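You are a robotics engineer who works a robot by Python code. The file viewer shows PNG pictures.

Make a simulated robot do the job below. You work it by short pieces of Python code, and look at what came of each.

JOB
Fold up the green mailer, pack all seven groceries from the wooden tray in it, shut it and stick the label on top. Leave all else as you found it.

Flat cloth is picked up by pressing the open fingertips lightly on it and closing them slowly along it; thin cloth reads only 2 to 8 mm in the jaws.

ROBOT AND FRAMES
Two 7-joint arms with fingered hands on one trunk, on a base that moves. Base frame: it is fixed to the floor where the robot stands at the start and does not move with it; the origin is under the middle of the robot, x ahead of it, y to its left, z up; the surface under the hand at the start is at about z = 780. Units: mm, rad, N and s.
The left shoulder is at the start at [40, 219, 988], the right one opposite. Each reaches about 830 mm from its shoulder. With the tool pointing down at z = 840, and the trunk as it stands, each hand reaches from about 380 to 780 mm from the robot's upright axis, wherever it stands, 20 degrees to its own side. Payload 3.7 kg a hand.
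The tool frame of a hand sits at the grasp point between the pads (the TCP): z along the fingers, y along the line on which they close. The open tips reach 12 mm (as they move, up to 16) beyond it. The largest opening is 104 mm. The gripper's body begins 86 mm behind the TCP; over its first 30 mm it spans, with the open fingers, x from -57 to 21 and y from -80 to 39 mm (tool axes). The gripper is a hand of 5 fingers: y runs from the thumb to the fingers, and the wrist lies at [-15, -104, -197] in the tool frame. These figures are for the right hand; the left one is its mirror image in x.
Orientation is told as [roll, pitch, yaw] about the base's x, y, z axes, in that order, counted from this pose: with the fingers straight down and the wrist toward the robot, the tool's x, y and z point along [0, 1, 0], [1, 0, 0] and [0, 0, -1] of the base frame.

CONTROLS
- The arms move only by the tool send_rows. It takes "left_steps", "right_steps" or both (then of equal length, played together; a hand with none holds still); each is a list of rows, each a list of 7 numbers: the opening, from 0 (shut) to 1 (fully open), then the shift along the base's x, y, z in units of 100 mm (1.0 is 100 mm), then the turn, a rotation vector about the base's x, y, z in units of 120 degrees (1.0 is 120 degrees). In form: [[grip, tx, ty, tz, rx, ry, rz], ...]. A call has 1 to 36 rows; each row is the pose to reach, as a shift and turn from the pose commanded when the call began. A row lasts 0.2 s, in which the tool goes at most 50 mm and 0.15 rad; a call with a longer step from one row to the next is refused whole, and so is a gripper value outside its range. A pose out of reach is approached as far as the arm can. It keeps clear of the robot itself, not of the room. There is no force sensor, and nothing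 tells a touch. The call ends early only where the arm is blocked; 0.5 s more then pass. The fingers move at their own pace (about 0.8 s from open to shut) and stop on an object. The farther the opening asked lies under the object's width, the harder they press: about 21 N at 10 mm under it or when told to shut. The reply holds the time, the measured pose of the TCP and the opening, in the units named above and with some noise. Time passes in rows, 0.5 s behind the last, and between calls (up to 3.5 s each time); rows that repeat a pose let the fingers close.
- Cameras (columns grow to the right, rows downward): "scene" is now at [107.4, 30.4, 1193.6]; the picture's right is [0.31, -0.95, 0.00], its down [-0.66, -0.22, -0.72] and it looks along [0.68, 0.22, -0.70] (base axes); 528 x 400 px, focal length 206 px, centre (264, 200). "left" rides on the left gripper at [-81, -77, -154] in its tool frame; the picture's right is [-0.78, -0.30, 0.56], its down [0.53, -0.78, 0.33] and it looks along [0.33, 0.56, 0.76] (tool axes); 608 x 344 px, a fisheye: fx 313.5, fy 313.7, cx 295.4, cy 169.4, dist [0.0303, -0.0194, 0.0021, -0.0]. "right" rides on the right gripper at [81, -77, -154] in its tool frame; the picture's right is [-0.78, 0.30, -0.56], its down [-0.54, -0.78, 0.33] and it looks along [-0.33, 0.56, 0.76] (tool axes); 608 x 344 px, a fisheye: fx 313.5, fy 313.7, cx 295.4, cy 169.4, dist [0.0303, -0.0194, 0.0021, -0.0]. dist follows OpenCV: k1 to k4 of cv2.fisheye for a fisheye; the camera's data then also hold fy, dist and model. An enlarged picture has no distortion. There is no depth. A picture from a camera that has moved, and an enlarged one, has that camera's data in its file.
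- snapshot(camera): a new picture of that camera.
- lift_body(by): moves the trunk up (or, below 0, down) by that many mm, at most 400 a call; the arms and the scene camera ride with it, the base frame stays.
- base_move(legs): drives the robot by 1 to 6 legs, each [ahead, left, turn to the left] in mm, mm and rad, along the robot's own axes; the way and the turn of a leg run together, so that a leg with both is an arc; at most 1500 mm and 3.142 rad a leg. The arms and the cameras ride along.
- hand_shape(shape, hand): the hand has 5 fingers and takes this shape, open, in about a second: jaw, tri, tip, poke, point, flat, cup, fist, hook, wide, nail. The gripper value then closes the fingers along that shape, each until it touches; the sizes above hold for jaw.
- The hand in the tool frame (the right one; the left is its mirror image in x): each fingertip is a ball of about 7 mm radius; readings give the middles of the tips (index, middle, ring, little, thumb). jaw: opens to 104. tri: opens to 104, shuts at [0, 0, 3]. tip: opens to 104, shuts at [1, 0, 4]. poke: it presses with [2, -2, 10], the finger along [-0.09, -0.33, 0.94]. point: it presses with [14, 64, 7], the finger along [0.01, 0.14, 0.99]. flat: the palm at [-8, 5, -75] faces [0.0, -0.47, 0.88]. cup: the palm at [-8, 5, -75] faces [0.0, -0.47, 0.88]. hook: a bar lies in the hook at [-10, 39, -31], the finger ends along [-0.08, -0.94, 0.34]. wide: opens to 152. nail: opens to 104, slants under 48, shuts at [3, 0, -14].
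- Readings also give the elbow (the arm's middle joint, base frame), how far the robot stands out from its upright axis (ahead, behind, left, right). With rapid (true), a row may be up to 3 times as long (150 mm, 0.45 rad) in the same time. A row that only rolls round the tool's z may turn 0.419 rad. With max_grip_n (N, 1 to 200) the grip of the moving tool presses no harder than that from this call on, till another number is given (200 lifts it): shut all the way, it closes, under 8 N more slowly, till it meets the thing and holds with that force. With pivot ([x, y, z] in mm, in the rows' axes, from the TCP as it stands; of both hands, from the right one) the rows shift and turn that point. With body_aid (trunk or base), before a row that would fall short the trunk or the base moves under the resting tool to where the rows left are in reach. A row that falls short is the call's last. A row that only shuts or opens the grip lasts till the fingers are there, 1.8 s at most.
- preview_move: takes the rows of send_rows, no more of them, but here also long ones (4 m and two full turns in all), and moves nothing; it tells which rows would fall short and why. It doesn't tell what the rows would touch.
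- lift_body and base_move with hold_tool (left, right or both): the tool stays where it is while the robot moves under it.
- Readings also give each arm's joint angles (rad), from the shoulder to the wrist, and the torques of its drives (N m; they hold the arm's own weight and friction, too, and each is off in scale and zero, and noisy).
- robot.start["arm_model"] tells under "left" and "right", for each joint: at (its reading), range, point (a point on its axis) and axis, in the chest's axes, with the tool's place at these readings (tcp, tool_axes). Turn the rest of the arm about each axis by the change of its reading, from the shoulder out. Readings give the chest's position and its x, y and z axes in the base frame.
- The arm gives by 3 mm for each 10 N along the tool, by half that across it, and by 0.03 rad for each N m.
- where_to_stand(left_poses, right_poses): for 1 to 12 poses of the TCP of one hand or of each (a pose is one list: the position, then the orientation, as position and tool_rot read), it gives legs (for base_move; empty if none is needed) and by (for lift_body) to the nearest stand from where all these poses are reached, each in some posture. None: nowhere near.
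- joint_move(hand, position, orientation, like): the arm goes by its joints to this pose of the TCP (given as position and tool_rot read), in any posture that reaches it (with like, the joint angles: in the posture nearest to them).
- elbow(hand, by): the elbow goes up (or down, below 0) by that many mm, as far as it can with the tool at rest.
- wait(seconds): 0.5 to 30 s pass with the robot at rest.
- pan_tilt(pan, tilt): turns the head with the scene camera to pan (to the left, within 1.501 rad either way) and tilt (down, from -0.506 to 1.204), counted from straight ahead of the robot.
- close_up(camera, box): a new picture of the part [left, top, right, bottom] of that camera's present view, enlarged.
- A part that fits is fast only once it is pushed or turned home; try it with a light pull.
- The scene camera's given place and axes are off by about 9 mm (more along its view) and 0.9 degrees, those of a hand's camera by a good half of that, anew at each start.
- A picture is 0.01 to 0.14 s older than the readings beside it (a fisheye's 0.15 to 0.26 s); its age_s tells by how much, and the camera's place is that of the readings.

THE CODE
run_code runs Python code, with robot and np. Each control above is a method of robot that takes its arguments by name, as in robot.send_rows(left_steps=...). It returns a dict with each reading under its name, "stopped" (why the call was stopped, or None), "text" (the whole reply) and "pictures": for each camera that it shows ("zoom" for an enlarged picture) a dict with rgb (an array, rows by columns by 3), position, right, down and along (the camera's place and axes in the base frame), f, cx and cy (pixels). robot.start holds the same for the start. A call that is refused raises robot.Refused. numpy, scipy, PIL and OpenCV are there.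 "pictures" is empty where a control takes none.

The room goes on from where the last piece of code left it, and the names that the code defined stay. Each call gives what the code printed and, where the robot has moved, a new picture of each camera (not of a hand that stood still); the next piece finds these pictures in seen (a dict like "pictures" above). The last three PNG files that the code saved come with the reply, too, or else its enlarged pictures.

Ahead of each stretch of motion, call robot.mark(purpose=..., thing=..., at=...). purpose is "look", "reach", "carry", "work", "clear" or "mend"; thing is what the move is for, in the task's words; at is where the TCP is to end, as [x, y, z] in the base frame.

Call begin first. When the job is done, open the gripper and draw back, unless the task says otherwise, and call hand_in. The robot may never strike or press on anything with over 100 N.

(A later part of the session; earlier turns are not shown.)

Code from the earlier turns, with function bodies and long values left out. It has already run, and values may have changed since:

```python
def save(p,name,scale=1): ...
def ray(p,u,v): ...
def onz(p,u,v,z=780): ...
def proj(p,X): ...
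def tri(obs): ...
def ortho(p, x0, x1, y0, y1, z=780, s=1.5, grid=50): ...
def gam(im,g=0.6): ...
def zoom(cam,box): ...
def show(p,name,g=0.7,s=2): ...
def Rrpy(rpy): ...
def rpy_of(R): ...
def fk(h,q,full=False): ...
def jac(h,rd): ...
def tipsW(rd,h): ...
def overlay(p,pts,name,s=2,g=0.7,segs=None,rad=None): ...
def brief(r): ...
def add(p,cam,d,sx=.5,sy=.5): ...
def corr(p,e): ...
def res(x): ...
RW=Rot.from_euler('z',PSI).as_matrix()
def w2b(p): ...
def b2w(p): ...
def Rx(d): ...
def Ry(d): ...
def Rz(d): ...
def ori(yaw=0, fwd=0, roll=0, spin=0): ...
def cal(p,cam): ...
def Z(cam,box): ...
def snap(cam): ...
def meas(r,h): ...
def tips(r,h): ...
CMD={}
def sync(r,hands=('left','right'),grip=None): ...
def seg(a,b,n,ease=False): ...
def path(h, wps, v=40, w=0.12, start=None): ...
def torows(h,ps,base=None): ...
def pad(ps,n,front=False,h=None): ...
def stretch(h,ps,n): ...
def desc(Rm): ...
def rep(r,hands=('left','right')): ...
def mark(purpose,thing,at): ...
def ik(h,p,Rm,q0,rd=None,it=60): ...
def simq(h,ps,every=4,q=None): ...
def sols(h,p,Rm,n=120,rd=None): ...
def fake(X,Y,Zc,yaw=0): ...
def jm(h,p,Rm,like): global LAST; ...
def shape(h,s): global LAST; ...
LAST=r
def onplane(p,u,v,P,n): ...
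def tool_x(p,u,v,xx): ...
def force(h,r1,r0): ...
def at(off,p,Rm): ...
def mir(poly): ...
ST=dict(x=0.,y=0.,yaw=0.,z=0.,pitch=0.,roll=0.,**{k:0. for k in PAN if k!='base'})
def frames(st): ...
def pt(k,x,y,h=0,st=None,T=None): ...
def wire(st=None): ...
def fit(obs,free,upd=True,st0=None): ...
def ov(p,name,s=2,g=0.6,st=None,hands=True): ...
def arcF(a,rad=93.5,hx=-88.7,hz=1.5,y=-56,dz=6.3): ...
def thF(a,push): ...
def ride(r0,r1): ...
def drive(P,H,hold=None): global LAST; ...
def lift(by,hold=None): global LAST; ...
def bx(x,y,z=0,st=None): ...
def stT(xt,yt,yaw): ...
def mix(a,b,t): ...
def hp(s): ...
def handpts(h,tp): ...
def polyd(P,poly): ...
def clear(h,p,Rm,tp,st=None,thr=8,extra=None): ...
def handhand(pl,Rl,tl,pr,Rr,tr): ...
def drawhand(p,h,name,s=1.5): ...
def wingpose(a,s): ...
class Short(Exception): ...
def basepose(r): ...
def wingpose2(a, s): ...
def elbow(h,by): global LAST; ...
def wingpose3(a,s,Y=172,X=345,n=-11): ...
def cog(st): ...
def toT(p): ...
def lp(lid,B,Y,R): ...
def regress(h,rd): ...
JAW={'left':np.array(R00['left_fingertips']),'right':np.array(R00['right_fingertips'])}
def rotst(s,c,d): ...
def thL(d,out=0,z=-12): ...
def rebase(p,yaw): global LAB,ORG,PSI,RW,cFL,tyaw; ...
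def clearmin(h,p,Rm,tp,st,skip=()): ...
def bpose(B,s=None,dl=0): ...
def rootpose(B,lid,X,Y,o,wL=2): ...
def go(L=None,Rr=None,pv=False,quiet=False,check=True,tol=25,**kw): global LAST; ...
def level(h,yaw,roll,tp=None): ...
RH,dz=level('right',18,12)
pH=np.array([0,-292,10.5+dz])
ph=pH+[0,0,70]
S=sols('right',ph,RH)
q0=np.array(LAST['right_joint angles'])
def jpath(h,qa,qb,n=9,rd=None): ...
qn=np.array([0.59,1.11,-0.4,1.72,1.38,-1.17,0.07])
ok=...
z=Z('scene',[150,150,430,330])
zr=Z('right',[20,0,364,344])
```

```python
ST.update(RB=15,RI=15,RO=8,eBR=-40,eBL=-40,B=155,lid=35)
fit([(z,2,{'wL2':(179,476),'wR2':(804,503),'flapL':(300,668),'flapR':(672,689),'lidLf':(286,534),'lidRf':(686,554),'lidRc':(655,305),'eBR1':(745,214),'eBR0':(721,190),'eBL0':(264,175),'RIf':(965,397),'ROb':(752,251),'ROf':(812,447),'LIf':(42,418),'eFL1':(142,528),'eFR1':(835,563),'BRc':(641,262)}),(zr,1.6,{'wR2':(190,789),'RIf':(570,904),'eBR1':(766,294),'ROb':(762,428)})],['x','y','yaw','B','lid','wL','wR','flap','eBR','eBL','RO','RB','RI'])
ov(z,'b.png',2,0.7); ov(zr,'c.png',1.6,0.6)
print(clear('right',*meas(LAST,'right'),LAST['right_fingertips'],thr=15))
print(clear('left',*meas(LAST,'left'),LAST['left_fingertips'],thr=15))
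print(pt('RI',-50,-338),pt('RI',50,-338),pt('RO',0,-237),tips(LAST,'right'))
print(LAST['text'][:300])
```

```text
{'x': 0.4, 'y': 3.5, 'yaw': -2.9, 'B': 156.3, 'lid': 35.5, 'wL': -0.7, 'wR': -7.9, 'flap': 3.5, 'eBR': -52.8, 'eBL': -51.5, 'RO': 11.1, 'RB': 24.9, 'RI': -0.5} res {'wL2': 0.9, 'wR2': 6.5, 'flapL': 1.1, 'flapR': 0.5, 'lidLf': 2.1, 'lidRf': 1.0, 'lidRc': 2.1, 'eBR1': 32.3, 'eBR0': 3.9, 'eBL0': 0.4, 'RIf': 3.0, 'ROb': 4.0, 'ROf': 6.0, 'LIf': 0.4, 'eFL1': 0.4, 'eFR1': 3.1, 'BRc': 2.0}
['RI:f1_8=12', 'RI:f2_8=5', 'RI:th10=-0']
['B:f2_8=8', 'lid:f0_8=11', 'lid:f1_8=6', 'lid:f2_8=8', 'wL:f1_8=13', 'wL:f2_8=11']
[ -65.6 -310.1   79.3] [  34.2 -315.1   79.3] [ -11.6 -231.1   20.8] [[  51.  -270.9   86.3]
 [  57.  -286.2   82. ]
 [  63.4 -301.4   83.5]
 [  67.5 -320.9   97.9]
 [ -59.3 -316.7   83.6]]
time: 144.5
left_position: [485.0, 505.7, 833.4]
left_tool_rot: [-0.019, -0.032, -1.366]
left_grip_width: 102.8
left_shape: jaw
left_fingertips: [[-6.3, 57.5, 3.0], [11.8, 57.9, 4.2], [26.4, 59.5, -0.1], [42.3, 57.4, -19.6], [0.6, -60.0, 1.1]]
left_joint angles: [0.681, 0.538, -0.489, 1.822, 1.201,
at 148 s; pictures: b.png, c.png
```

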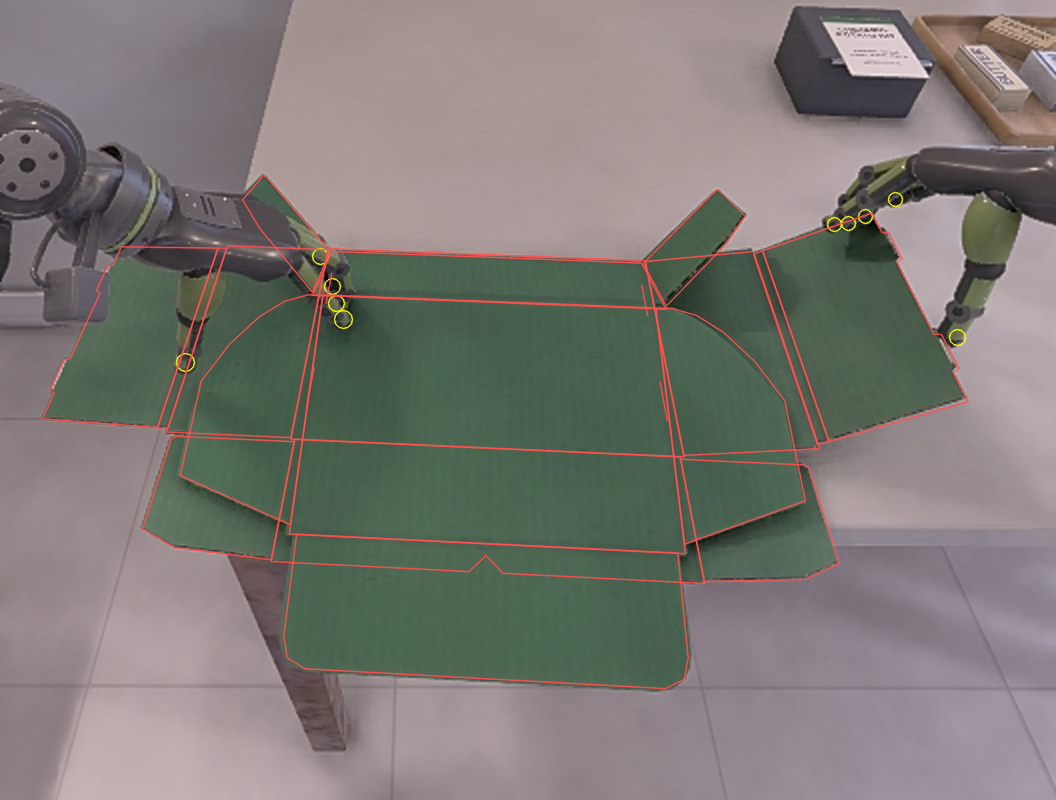

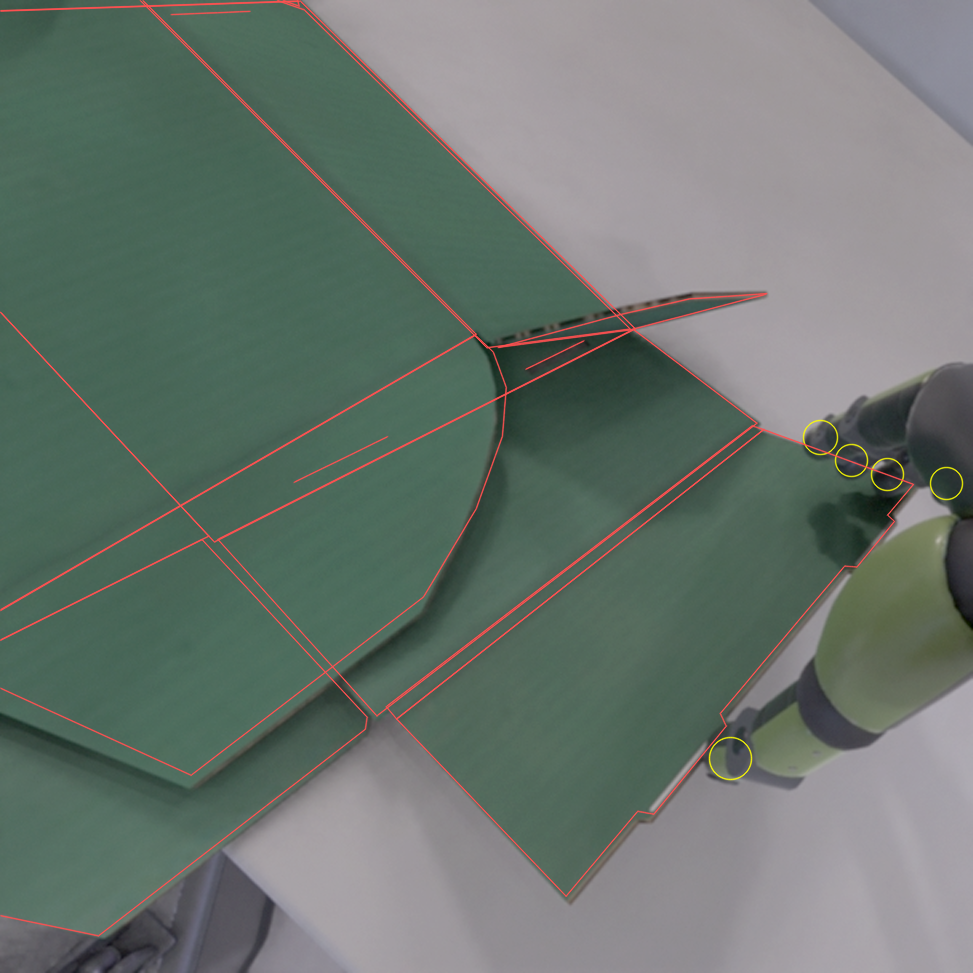

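```python
RH,dz=level('right',10,12)
pH=bx(0,-288,0);pH[2]=10.5+dz
Rq=path('right',[(CMD['right'][0]+[0,-8,10],None,1,1),((-8,-287,96),RH,1,1),(pH+[0,3,40],RH,1,1),(pH+[0,0,8],RH,1,1),(pH+[0,0,-14],RH,1,2)])
print(pH+np.array(JAW['right'])@RH.T)
for B,l in [(150,41),(135,45),(120,46),(112,46),(105,45),(90,35),(70,26)]:
    print(B,clearmin('right',pH,RH,JAW['right'],dict(ST,B=B,lid=l,RO=0,RB=0,eBR=-20),skip=('f','th')))
def rootpose(B,lid,X,Y,o,wL=2,n=-11):
    st=dict(ST,B=B,lid=lid,wL=wL,eBL=-20,eBR=-20,RO=0,RB=0,RI=0);R=ori(*o);P=pt('wL' if Y>133 else 'lid',X,Y,n,st=st);return st,at(JAW['left'][0],P,R),R
seq3=[(148,42,224,116,(-68,0,-3)),(135,44,224,116,(-68,0,-12)),(122,44,226,120,(-68,2,-20)),(111,46,242,146,(-64,8,-22),6),(100,46,270,175,(-60,16,-20),10),(86,40,305,200,(-56,24,-16),8)]
Lq=path('left',[(*rootpose(*a)[1:],None,2) for a in seq3])
Lq+=path('left',[(Lq[-1][0]+[0,60,0],None,None,2)],start=Lq[-1])
for a in seq3:
    st,p_,R_=rootpose(*a);print(a[:2],p_,clear('left',p_,R_,JAW['left'],st=st,thr=8))
simq('left',Lq,2);go(Lq,pv=True);go(None,Rq,pv=True);
```

```text
[[  42.6 -268.3   14.6]
 [  45.7 -283.6   10.5]
 [  48.9 -301.3   10.7]
 [  49.6 -320.    26.5]
 [ -72.4 -293.6   10.5]]
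150 (np.float64(66.93250336622249), 'eBR:palm')
135 (np.float64(69.55258104605662), 'eBR:palm')
120 (np.float64(47.234354371876904), 'wR:cam')
112 (np.float64(35.69179394665338), 'wR:cam')
105 (np.float64(40.51599668662247), 'wR:cam')
90 (np.float64(76.04470666984588), 'RI:palm')
70 (np.float64(76.04470666984588), 'RI:palm')
(148, 42) [-24.3 175.9  58. ] ['B:f2_8=-2', 'eBL:f2_8=8', 'lid:f0_8=1', 'lid:f1_8=-4', 'lid:f2_8=-2', 'wL:f1_8=5', 'wL:f2_8=-1']
(135, 44) [ -9.4 175.3  79.9] ['B:f2_8=-1', 'lid:f0_8=1', 'lid:f1_8=-3', 'lid:f2_8=-2', 'wL:f1_8=5', 'wL:f2_8=-1', 'wL:th10=6']
(122, 44) [  8.1 178.3  97.7] ['B:f2_8=2', 'lid:f0_8=1', 'lid:f1_8=-2', 'lid:f2_8=1', 'wL:f0_8=8', 'wL:f1_8=2', 'wL:f2_8=1', 'wL:th9=5']
(111, 46) [  7.6 202.5 109.4] ['lid:f0_8=8', 'wL:f0_8=1', 'wL:f1_8=0', 'wL:f2_8=5']
(100, 46) [  0.5 227.7 125.1] ['wL:f0_8=1', 'wL:f1_8=4']
(86, 40) [ 18.6 246.6 164.9] ['wL:f0_8=1']
0 [-29.  173.9  52.1] [0.71, 0.53, -0.5, 1.77, 1.21, -1.55, -0.45] 0.0 [-264.  420.  111.]
2 [-16.8 175.6  69. ] [0.79, 0.5, -0.49, 1.65, 1.29, -1.61, -0.45] 0.0 [-246.  411.  124.]
4 [ -0.6 176.8  88.8] [0.89, 0.45, -0.47, 1.45, 1.39, -1.69, -0.47] 0.0 [-223.  397.  142.]
6 [  7.8 190.4 103.6] [0.89, 0.46, -0.41, 1.37, 1.46, -1.69, -0.46] 0.0 [-223.  401.  145.]
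8 [  4.  215.1 117.3] [0.79, 0.54, -0.29, 1.48, 1.51, -1.61, -0.42] 0.0 [-250.  425.  131.]
10 [  9.6 237.1 145. ] [0.71, 0.59, -0.16, 1.59, 1.53, -1.52, -0.4] 0.0 [-271.  442.  123.]
12 [ 18.6 276.6 164.9] [0.7, 0.64, -0.08, 1.56, 1.57, -1.5, -0.45] 0.0 [-280.  456.  129.]
13 [ 18.6 306.6 164.9] [0.7, 0.68, -0.05, 1.5, 1.61, -1.54, -0.52] 0.0 [-284.  466.  136.]
14 rows every row is in reach

6 rows every row is in reach
at 150 s; pictures: scene, right, left
```

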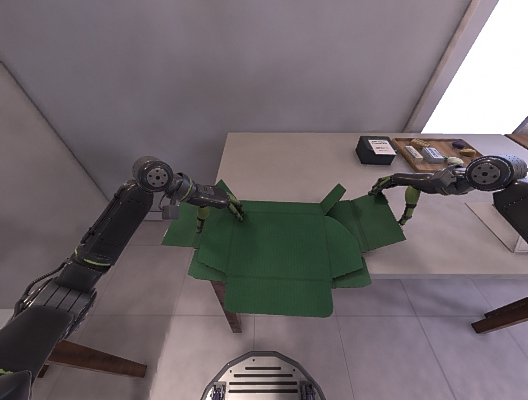

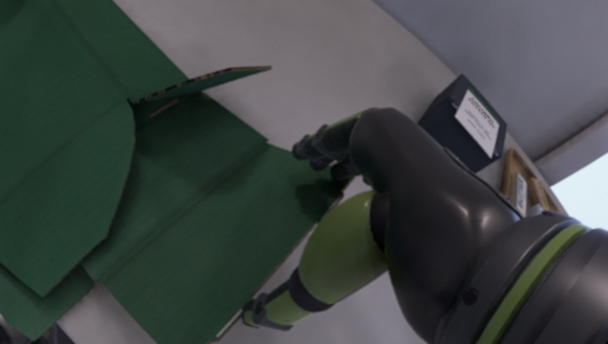

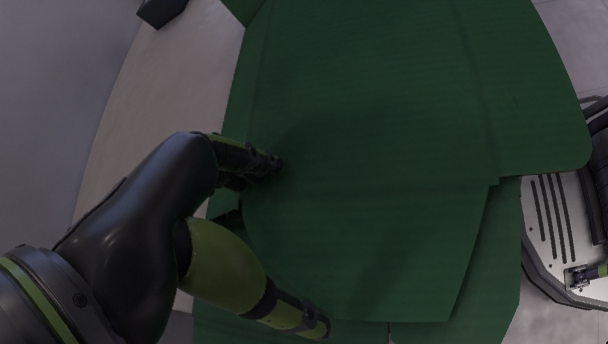

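```python
mark('work','back wall of the mailer',pH)
r=go(Lq[:6],Rq)
print(tips(r,'right'))
z=Z('scene',[150,150,430,330]); ov(z,'b.png',2,0.7,st=rootpose(*seq3[2])[0])
```

```text
t 152.3 stopped None
 left p [  7.  179.3  97. ] err [-1.1  1.  -0.7] yfr [-68.    2.3 -19.8] w 103.3 jaw q [0.93, 0.42, -0.46, 1.35, 1.42, -1.71, -0.47] elb [-214.  394.  148.]
 right p [ -11.7 -282.3   13.4] err [ 2.5  1.8 12.9] yfr [10.3  2.8 11.7] w 93.5 jaw q [0.35, 1.13, -0.4, 1.81, 1.19, -0.94, 0.28] elb [-391. -452.  184.]
[[  43.5 -265.9   14.2]
 [  48.7 -281.7   10.5]
 [  51.2 -298.    11.5]
 [  52.  -317.8   26. ]
 [ -69.7 -291.8    9.1]]
at 152 s; pictures: scene, right, left, b.png
```

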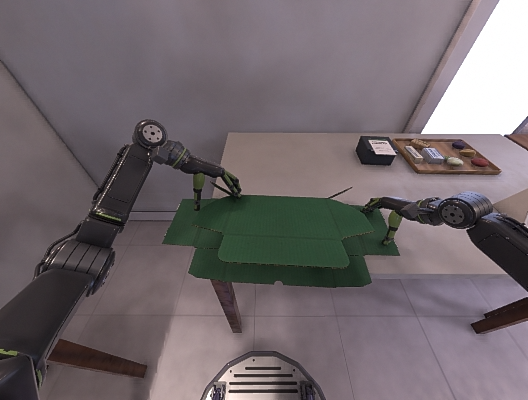

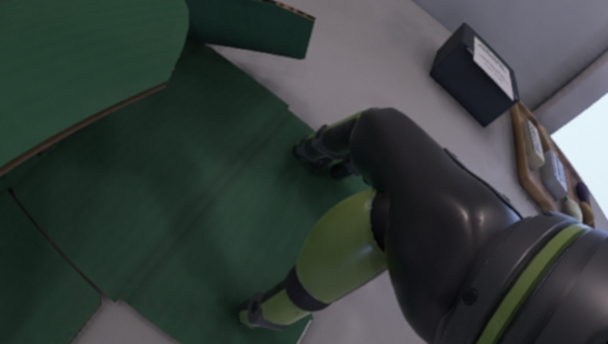

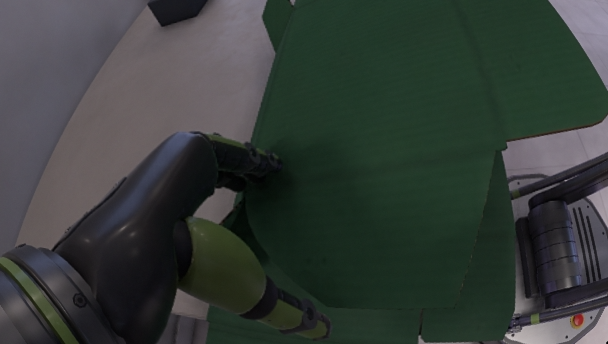

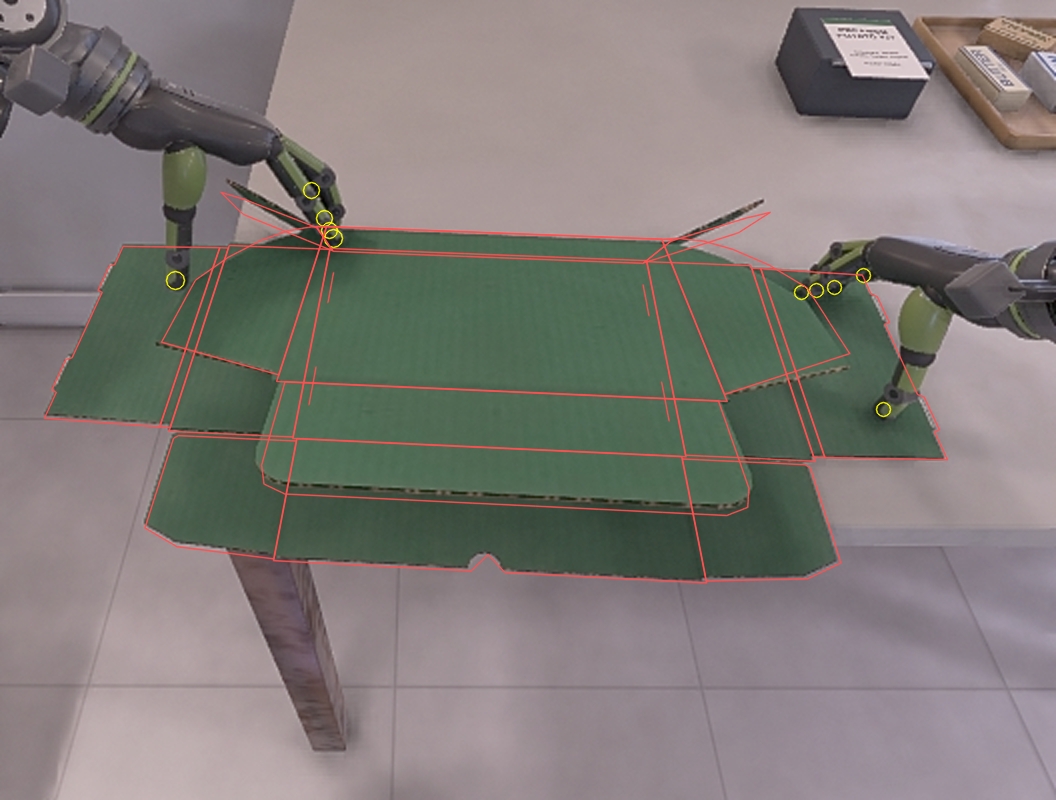

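```python
mark('clear','back wall of the mailer',Lq[-1][0])
r=go(Lq[6:])
z=Z('scene',[150,70,430,330]); ov(z,'b.png',2,0.7,st=dict(ST,B=75,lid=26,eBL=-30,eBR=-30,RO=0,RB=0,RI=0))
```

```text
t 155.1 stopped None
 left p [ 18.4 305.4 164.6] err [-0.2 -1.2 -0.3] yfr [-55.8  24.2 -16. ] w 103.3 jaw q [0.7, 0.67, -0.05, 1.51, 1.6, -1.53, -0.5] elb [-283.  469.  133.]
at 155 s; pictures: scene, left, b.png
```

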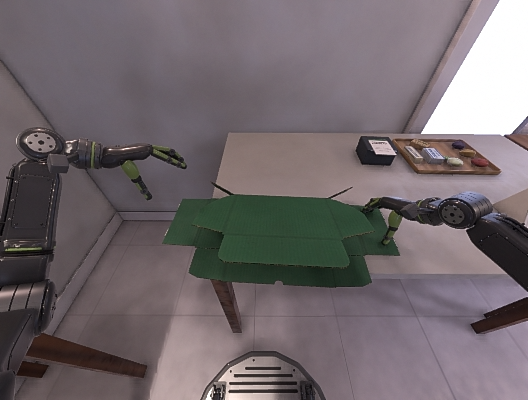

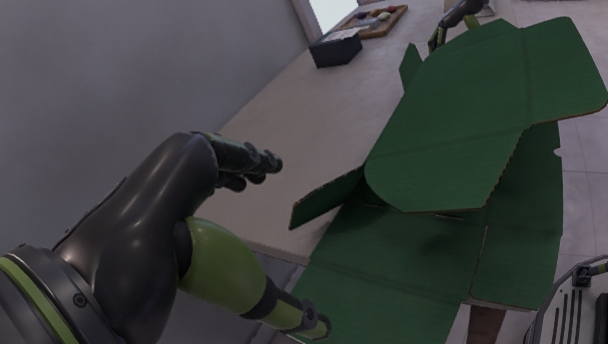

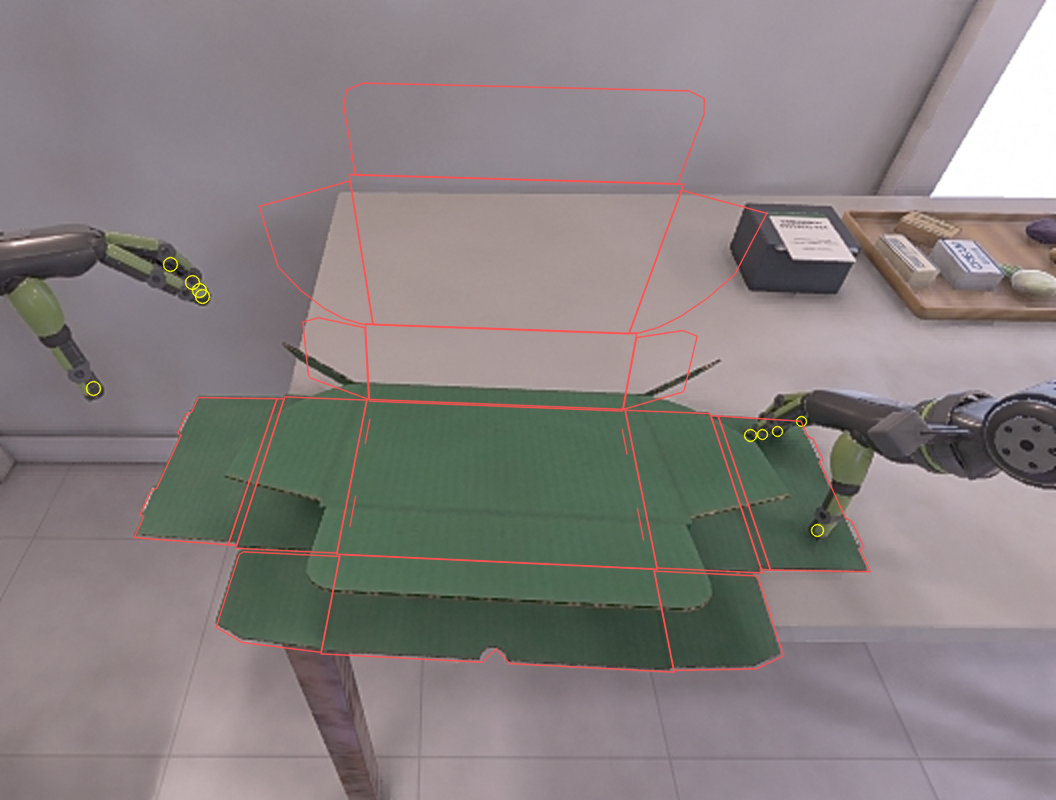

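```python
ST.update(B=122,lid=44,eBL=-30,eBR=-30,RO=0,RB=0,RI=0,wL=0,wR=0,flap=0)
z=Z('scene',[150,150,430,330]); zl=Z('left',[264,0,608,344])
show(z,'a.png',0.6,2); ov(zl,'c.png',1.6,0.6); ov(z,'b.png',2,0.7)
```

```text
at 157 s; pictures: a.png, c.png, b.png
```

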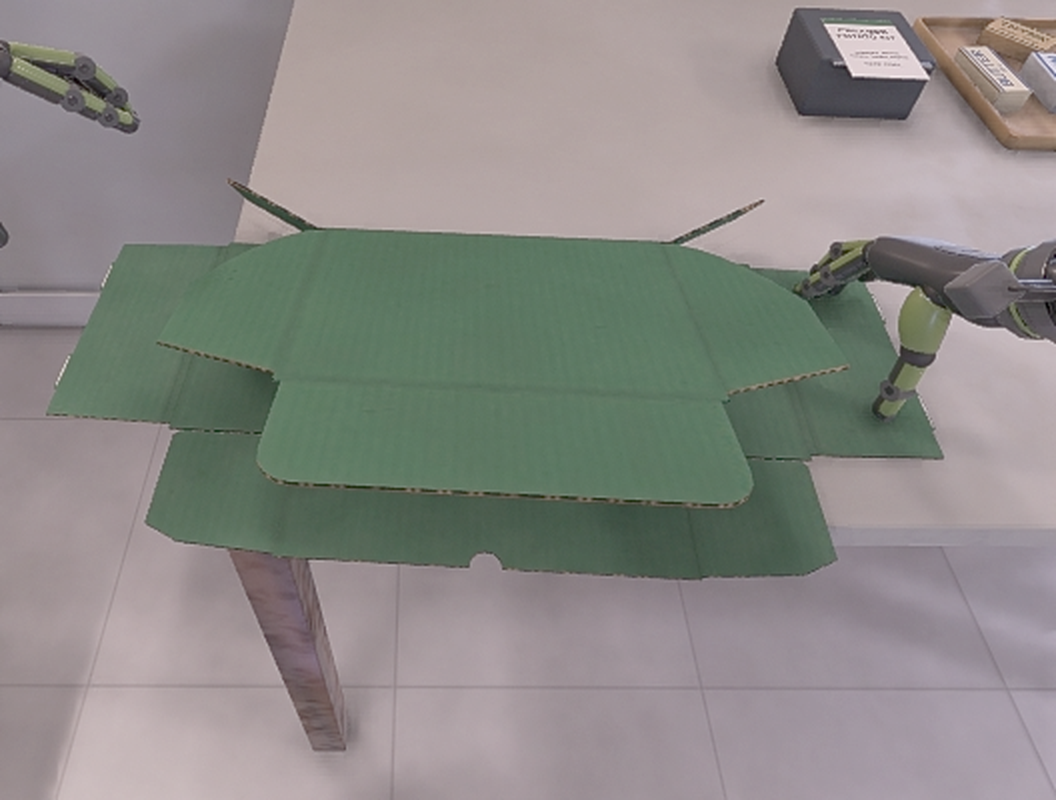

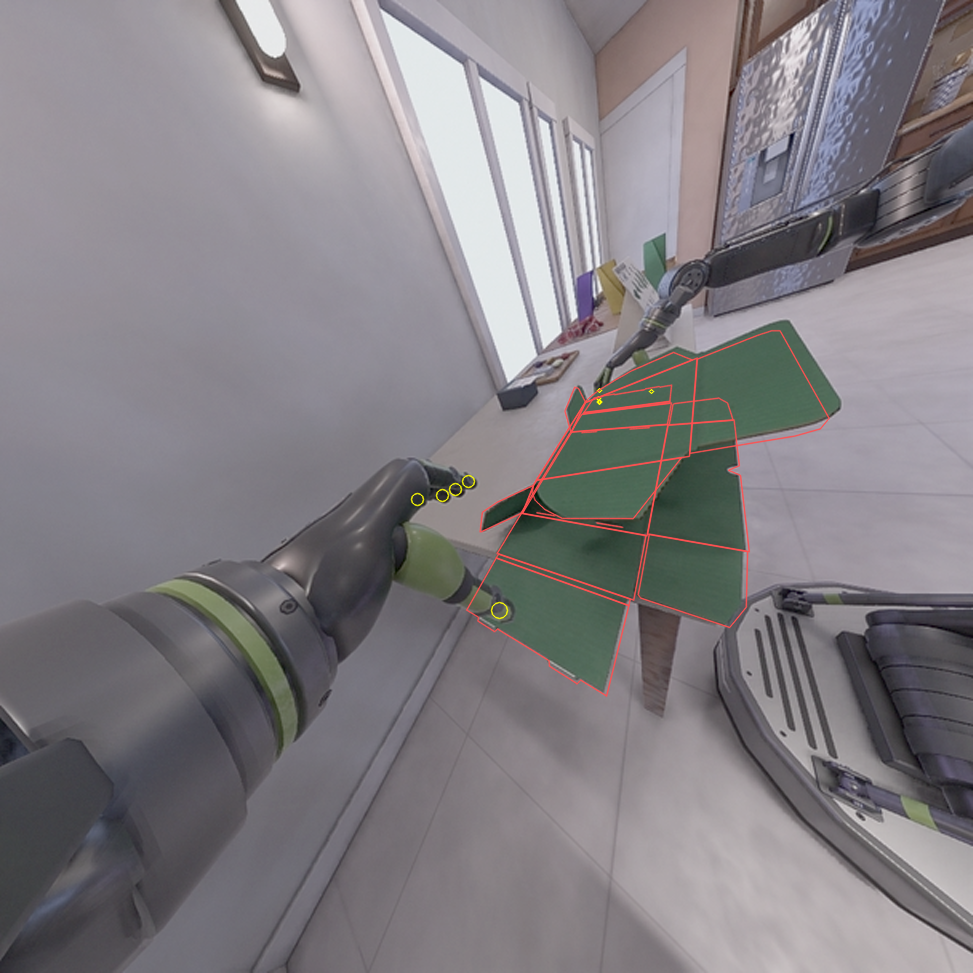

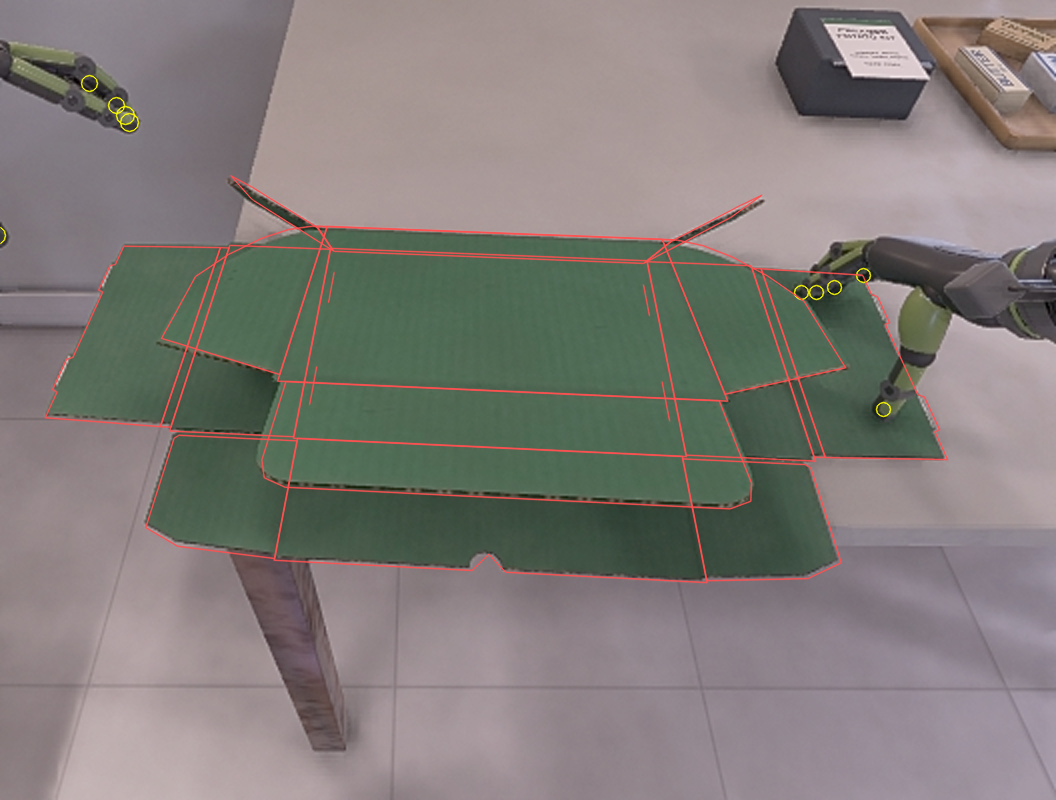

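```python
ST.update(lid=43)
def tippose(h,P,o,i=1,tp=None):
    R=ori(*o) if len(o)!=3 or np.ndim(o)==1 else o
    return at((JAW[h] if tp is None else tp)[i],P,R),R
def inlid(B,lid,X,Y,o,n=14):
    st=dict(ST,B=B,lid=lid);P=pt('wL' if Y>133 else 'lid',X,Y,n,st=st);return (st,*tippose('left',P,o))
W0=[((-45,268,135),(-60,40,-5)),((-72,242,88),(-60,45,0)),((-72,203,82),(-60,45,0))]
sq=[(116,40,313,198,(-60,45,0),24),(106,35,318,190,(-58,45,0),16),(97,28,322,165,(-50,45,0),11),(88,22,326,130,(-40,45,0),9),(80,17,330,100,(-30,45,0),8)]
wps=[(*tippose('left',P,o),1) for P,o in W0]
for (P,o),w in zip(W0,wps): print(P,clear('left',w[0],w[1],JAW['left'],thr=14))
for a in sq:
    st,p_,R_=inlid(*a);print(a[:2],p_,clear('left',p_,R_,JAW['left'],st=st,thr=8));wps.append((p_,R_,1))
Lq=path('left',wps)
for p_,R_,g in Lq[:8]: print(p_.round(),clear('left',p_,R_,JAW['left'],thr=12))
simq('left',Lq,2);go(Lq,pv=True);
```

```text
(-45, 268, 135) []
(-72, 242, 88) []
(-72, 203, 82) ['wL:f0_5=10', 'wL:f1_4=-5', 'wL:f2_6=6', 'wL:f3_8=10']
(116, 40) [-84.3 238.   72.5] ['wL:f0_5=7', 'wL:f1_5=-7', 'wL:f2_6=2', 'wL:f3_8=8']
(106, 35) [-58.6 227.5 118.1] ['wL:f1_5=-8', 'wL:f2_6=-8', 'wL:f3_8=1']
(97, 28) [-25.7 195.7 154.5] ['wL:f1_5=-3', 'wL:f2_6=-7', 'wL:f3_6=-6']
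(88, 22) [ 12.  151.7 178.1] ['lid:f1_7=2', 'lid:f2_8=5', 'wL:f1_7=2', 'wL:f2_8=-6', 'wL:f3_8=-8']
(80, 17) [ 49.8 112.2 190.2] ['lid:f1_8=1', 'lid:f2_8=-4', 'lid:f3_8=1', 'wL:f2_7=8', 'wL:f3_8=1']
[-15. 305. 144.] []
[-48. 304. 122.] []
[-81. 303. 101.] []
[-92. 289.  75.] []
[-104.  276.   49.] []
[-104.  237.   43.] ['wL:f0_5=10', 'wL:f1_4=-5', 'wL:f2_6=6', 'wL:f3_8=10']
[-84. 238.  73.] ['wL:f0_7=-6', 'wL:f1_8=-8', 'wL:f2_8=-2']
[-71. 233.  95.] []
0 [-14.5 305.3 143.6] [0.48, 0.69, 0.09, 1.67, 1.67, -1.46, -0.59] 0.0 [-330.  471.  103.]
2 [-80.8 302.8 100.9] [0.07, 0.59, 0.35, 1.88, 1.79, -1.36, -0.87] 0.0 [-424.  450.   52.]
4 [-103.6  275.5   48.8] [-0.1, 0.42, 0.38, 1.92, 1.78, -1.32, -1.14] 0.0 [-469.  406.   23.]
6 [-84.3 238.   72.5] [-0.02, 0.41, 0.28, 1.98, 1.68, -1.25, -1.01] 0.0 [-445.  399.   21.]
8 [-58.6 227.5 118.1] [0.11, 0.44, 0.23, 2.02, 1.6, -1.21, -0.83] 0.0 [-408.  407.   29.]
10 [-25.7 195.7 154.5] [0.23, 0.41, 0.11, 2.11, 1.32, -1.1, -0.56] 0.0 [-375.  396.   32.]
12 [ 12.  151.7 178.1] [0.35, 0.28, -0.06, 2.15, 0.89, -1.07, -0.27] 0.0 [-336.  356.   31.]
14 [ 49.8 112.2 190.2] [0.44, 0.09, -0.19, 2.1, 0.46, -1.08, -0.11] 0.0 [-307.  294.   33.]
15 rows every row is in reach
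at 159 s; pictures: scene
```

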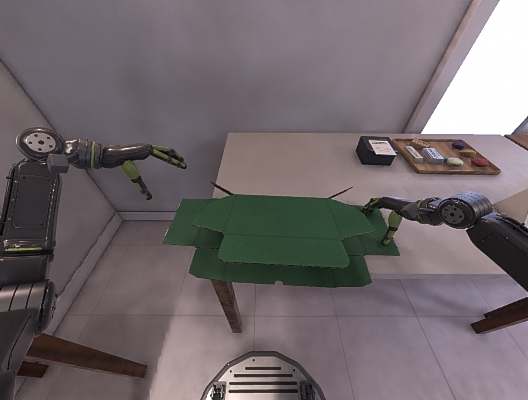

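```python
def chk(h,ps,st=None,thr=10,tp=None,every=1,sts=None):
    q=LAST[h+'_joint angles']
    for i,(p_,R_,g) in enumerate(ps):
        q,e,el=ik(h,p_,R_,q)
        if i%every==0 or i==len(ps)-1: print(i,p_.round(),'IK!' if e>0.01 else '',np.round(q,1).tolist(),el.round(),clear(h,p_,R_,(tp if tp is not None else jawtips(h,g)),st=sts[i] if sts else st,thr=thr,extra=el))
def jawtips(h,g):
    sh=np.array([[6,7,4],[-11,7,4],[-27,8,0],[-42,10,-12],[0,-8,3.]])*[1 if h=='right' else -1,1,1]
    return sh+(np.array(JAW[h])-sh)*g
wps[2]=(wps[2][0]+[0,3,-3],wps[2][1],1,2)
wps=[w if i<3 else (*w[:3],2) for i,w in enumerate(wps)]
Lq=path('left',wps)
mark('work','lid of the mailer',Lq[-1][0])
r=go(Lq)
st=inlid(*sq[-1])[0]
z=Z('scene',[150,70,430,330]); ov(z,'b.png',2,0.7,st=st)
ov(snap('right'),'c.png',2,0.6,st=st)
```

```text
t 164.1 stopped None
 left p [ 49.1 111.8 190.3] err [-0.7 -0.4  0.1] yfr [-30.   45.1  -0.2] w 103.3 jaw q [0.46, 0.18, -0.26, 2.1, 0.45, -1.03, 0.0] elb [-306.  325.   41.]
at 165 s; pictures: scene, left, b.png, c.png
```

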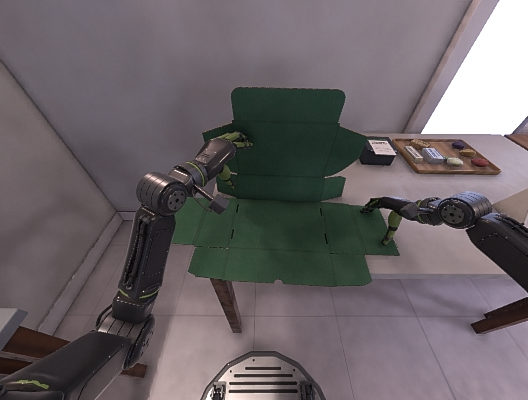

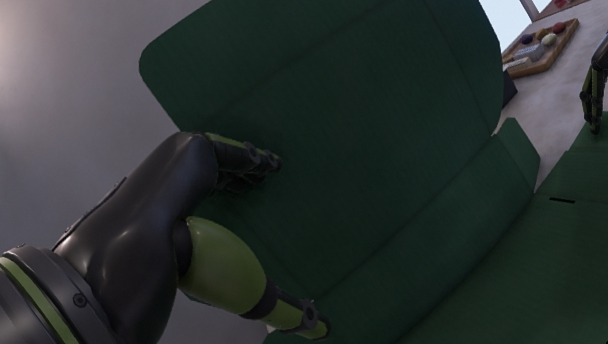

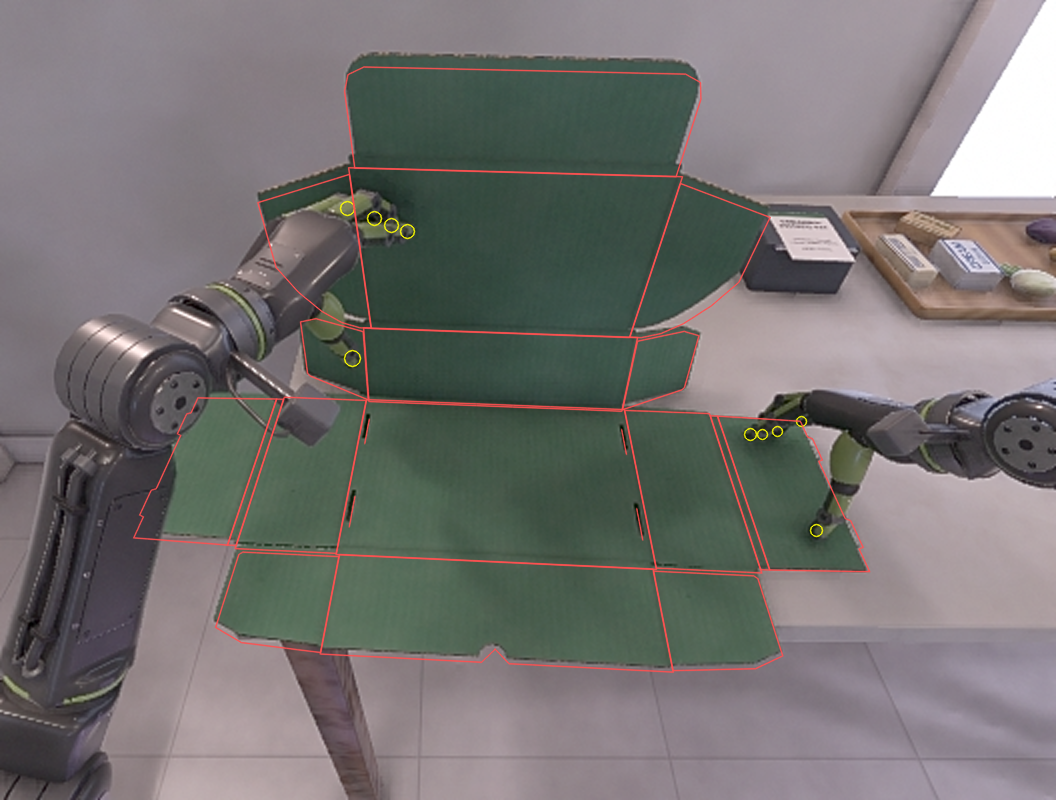

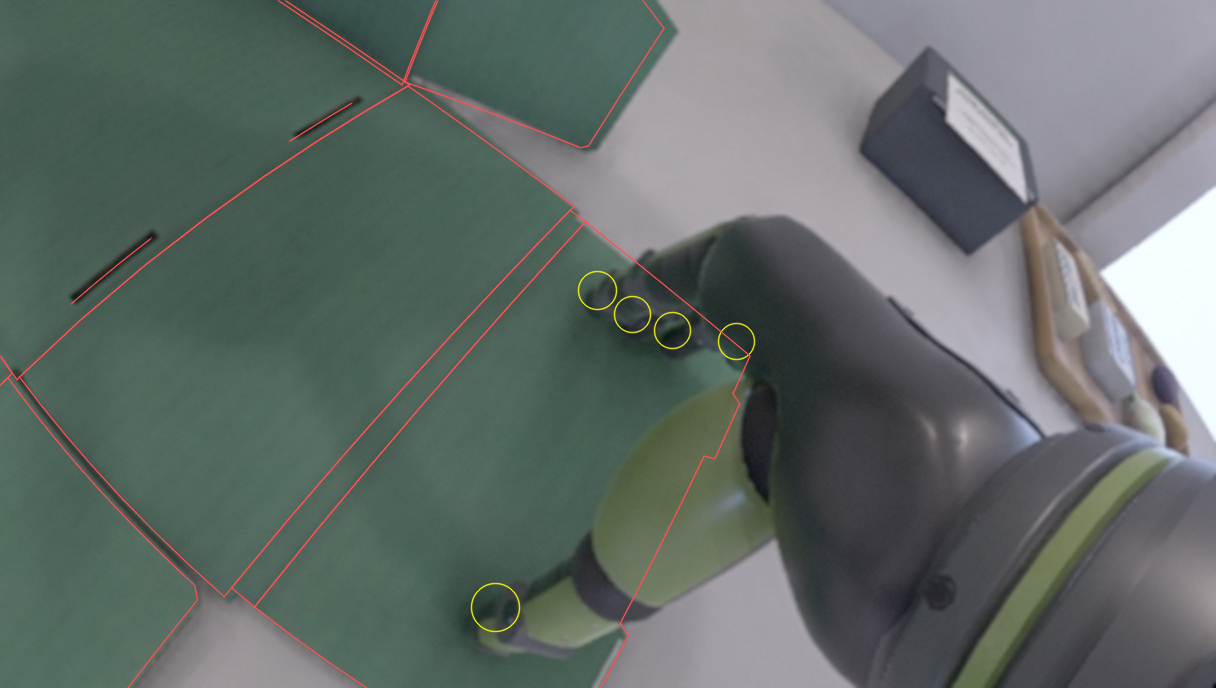

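```python
ST.update(B=78,lid=17)
zr=snap('right')
fit([(z,2,{'wL2':(258,193),'wR2':(769,207),'flapL':(363,54),'flapR':(686,61),'lidRf':(684,174),'lidLf':(350,165),'lidRc':(637,331),'eBR1':(700,329),'eBR0':(688,386),'sRBf':(623,425),'sRBn':(627,453),'sRFf':(637,504),'sRFn':(642,541),'sLBf':(368,414),'sLFn':(348,527),'eFL1':(215,621),'eFR1':(781,653),'RIf':(866,570)}),(zr,2,{'eBR1':(677,31),'sRBf':(361,99),'sRFf':(156,234),'sRFn':(72,299)})],['x','y','yaw','B','lid','wL','wR','flap','eBR'])
print(clear('left',*meas(LAST,'left'),LAST['left_fingertips'],thr=8))
print([ (zz,np.interp(zz,[pt('lid',192.5,0)[2],pt('lid',378,0)[2]],[pt('lid',192.5,0)[0],pt('lid',378,0)[0]]).round()) for zz in (100,150,200,250)])
for yaw,roll,X,Y in [(87,0,32,-50),(87,4,30,-50),(80,4,32,-50),(70,8,35,-50)]:
    R_,dz=level('right',yaw,roll);p_=np.array([X,Y,10.5+dz])
    S=sols('right',p_,R_,40);S.sort(key=lambda s:-s[0])
    q,e,el=ik('right',p_,R_,LAST['right_joint angles'])
    print(yaw,roll,np.round(q,2),e.round(3),el.round(),clear('right',p_,R_,JAW['right'],thr=15,extra=el),handhand(*meas(LAST,'left'),JAW['left'],p_,R_,JAW['right']))
```

```text
{'x': 4.1, 'y': 2.8, 'yaw': -3.3, 'B': 81.5, 'lid': 15.0, 'wL': -5.6, 'wR': -7.7, 'flap': -13.9, 'eBR': -29.7} res {'wL2': 4.3, 'wR2': 2.1, 'flapL': 1.0, 'flapR': 0.5, 'lidRf': 0.8, 'lidLf': 0.6, 'lidRc': 9.2, 'eBR1': 3.5, 'eBR0': 4.1, 'sRBf': 1.5, 'sRBn': 1.0, 'sRFf': 0.4, 'sRFn': 1.6, 'sLBf': 3.2, 'sLFn': 4.2, 'eFL1': 1.3, 'eFR1': 0.5, 'RIf': 2.6}
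['lid:f1_8=5', 'lid:f2_8=-0', 'lid:f3_8=6', 'wL:f3_8=5']
[(100, np.float64(114.0)), (150, np.float64(109.0)), (200, np.float64(103.0)), (250, np.float64(97.0))]
87 0 [ 1.   0.5 -0.8  1.3  1.5 -1.4 -0.9] 0.0 [-213. -296.  158.] ['base:f0_8=1', 'base:f1_8=0', 'base:f2_8=4', 'base:th10=-0', 'lid:wrist=13', 'lid:fore=9', 'wR:wrist=10', 'wR:fore=6', 'table:th10=3'] (129, 'th10', 'f1_2')
87 4 [ 1.   0.4 -0.8  1.2  1.5 -1.4 -1. ] 0.0 [-207. -289.  161.] ['base:f0_8=2', 'base:f1_8=0', 'base:f2_8=3', 'base:th10=-0', 'lid:wrist=4', 'lid:fore=-0', 'wR:wrist=-1', 'wR:fore=-5', 'table:th10=3'] (130, 'th10', 'f1_2')
80 4 [ 1.   0.5 -0.8  1.3  1.4 -1.4 -0.8] 0.0 [-214. -297.  155.] ['base:f0_8=2', 'base:f1_8=0', 'base:f2_8=3', 'base:th10=-0', 'B:f3_8=12', 'B:palm=14', 'lid:f3_0=12', 'lid:palm=11', 'lid:wrist=13', 'lid:fore=11', 'wR:wrist=11', 'wR:fore=7', 'table:th10=3'] (133, 'th10', 'f0_1')
70 8 [ 0.9  0.5 -0.8  1.3  1.4 -1.3 -0.6] 0.0 [-219. -301.  151.] ['base:f0_8=3', 'base:f1_8=0', 'base:f2_8=2', 'base:th10=-0', 'B:f2_8=13', 'B:f3_6=-0', 'B:palm=2', 'lid:f3_0=0', 'lid:palm=1', 'wR:fore=12', 'table:th10=3'] (139, 'th10', 'f0_1')
at 167 s; pictures: none, as the robot has not moved
```

```python
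ST.update(B=79,lid=17,flap=-3,wL=-3,wR=-2,x=3.5)
RH,dz=level('right',87,4);pH=np.array([30,-50,10.5+dz])
Rq=path('right',[((-14,-280,35),ori(12,2,12),1,1),((-16,-255,70),ori(22,2,10),1,2),((-5,-150,80),ori(60,2,5),1,5),((24,-60,45),ori(84,1,4),1,3),(pH+[0,0,6],RH,1,2),(pH+[0,0,-13],RH,1,1)])
chk('right',Rq,st=dict(ST,RO=10,RB=10),thr=12,every=1)
go(None,Rq,pv=True);
```

```text
0 [ -14. -280.   35.]  [0.4, 1.1, -0.4, 1.8, 1.2, -1.0, 0.3] [-387. -452.  187.] ['RI:f0_8=-2', 'RI:f1_8=-7', 'RI:f2_7=-8', 'RI:f3_8=-8', 'RI:th9=-9']
1 [ -15. -268.   52.]  [0.5, 1.1, -0.4, 1.8, 1.3, -1.1, 0.2] [-377. -450.  189.] ['RI:f2_8=7', 'RI:th10=1']
2 [ -16. -255.   70.]  [0.5, 1.1, -0.4, 1.8, 1.3, -1.1, 0.1] [-366. -447.  190.] []
3 [ -14. -234.   72.]  [0.6, 1.0, -0.5, 1.8, 1.4, -1.2, -0.0] [-350. -438.  183.] []
4 [ -12. -213.   74.]  [0.7, 1.0, -0.5, 1.8, 1.4, -1.2, -0.1] [-333. -427.  177.] []
5 [  -9. -192.   76.]  [0.7, 0.9, -0.5, 1.8, 1.4, -1.3, -0.2] [-315. -415.  172.] []
6 [  -7. -171.   78.]  [0.8, 0.9, -0.6, 1.7, 1.4, -1.3, -0.3] [-296. -402.  169.] []
7 [  -5. -150.   80.]  [0.8, 0.8, -0.6, 1.7, 1.5, -1.4, -0.4] [-278. -387.  168.] []
8 [   5. -120.   68.]  [0.9, 0.7, -0.7, 1.6, 1.5, -1.4, -0.6] [-254. -361.  164.] []
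9 [ 14. -90.  57.]  [0.9, 0.6, -0.7, 1.5, 1.5, -1.5, -0.7] [-232. -333.  163.] []
10 [ 24. -60.  45.]  [1.0, 0.5, -0.8, 1.3, 1.5, -1.5, -0.8] [-211. -301.  165.] ['wR:wrist=9', 'wR:fore=5']
11 [ 27. -55.  32.]  [1.0, 0.5, -0.8, 1.3, 1.5, -1.5, -0.9] [-209. -294.  162.] ['lid:fore=9', 'wR:wrist=5', 'wR:fore=1']
12 [ 30. -50.  20.]  [1.0, 0.4, -0.8, 1.2, 1.5, -1.5, -0.9] [-207. -286.  160.] ['base:f0_8=8', 'base:f1_8=6', 'base:f2_8=9', 'base:th10=6', 'lid:wrist=7', 'lid:fore=3', 'wR:wrist=1', 'wR:fore=-3', 'table:th10=9']
13 [ 30. -50.   1.]  [1.0, 0.4, -0.8, 1.2, 1.5, -1.4, -1.0] [-210. -284.  153.] ['base:f0_8=-7', 'base:f1_8=-5', 'base:f2_8=-7', 'base:f3_8=8', 'base:th10=-5', 'lid:wrist=9', 'lid:fore=5', 'wR:wrist=3', 'wR:fore=-1', 'table:th10=-8']
14 rows every row is in reach
at 169 s; pictures: scene
```

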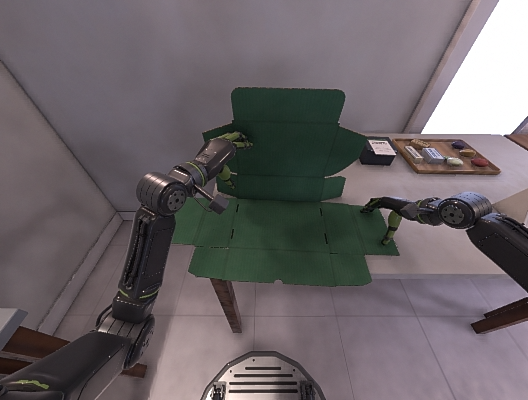

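```python
Rq=path('right',[((-14,-282,40),ori(12,2,12),1,1),((-16,-262,75),ori(20,2,10),1,1),((-5,-150,80),ori(60,2,5),1,5),((24,-60,45),ori(84,1,4),1,3),(pH+[0,0,6],RH,1,2),(pH+[0,0,-13],RH,1,1)])
mark('reach','base of the mailer',pH)
r=go(None,Rq); print(tips(r,'right'))
z=Z('scene',[150,70,430,330]); ov(z,'b.png',2,0.7)
ov(snap('left'),'c.png',2,0.6)
```

```text
t 172.2 stopped None
 right p [ 32.2 -48.7  12.8] err [ 2.2  1.3 11.9] yfr [87.   2.3  3.4] w 102.4 jaw q [0.96, 0.42, -0.78, 1.23, 1.47, -1.46, -0.97] elb [-207. -286.  151.]
[[  29.     8.8   12.2]
 [  45.8   10.2   11.4]
 [  62.     8.9   14.3]
 [  79.2    5.3   31.5]
 [  29.2 -109.1    9.7]]
at 172 s; pictures: scene, right, b.png, c.png
```

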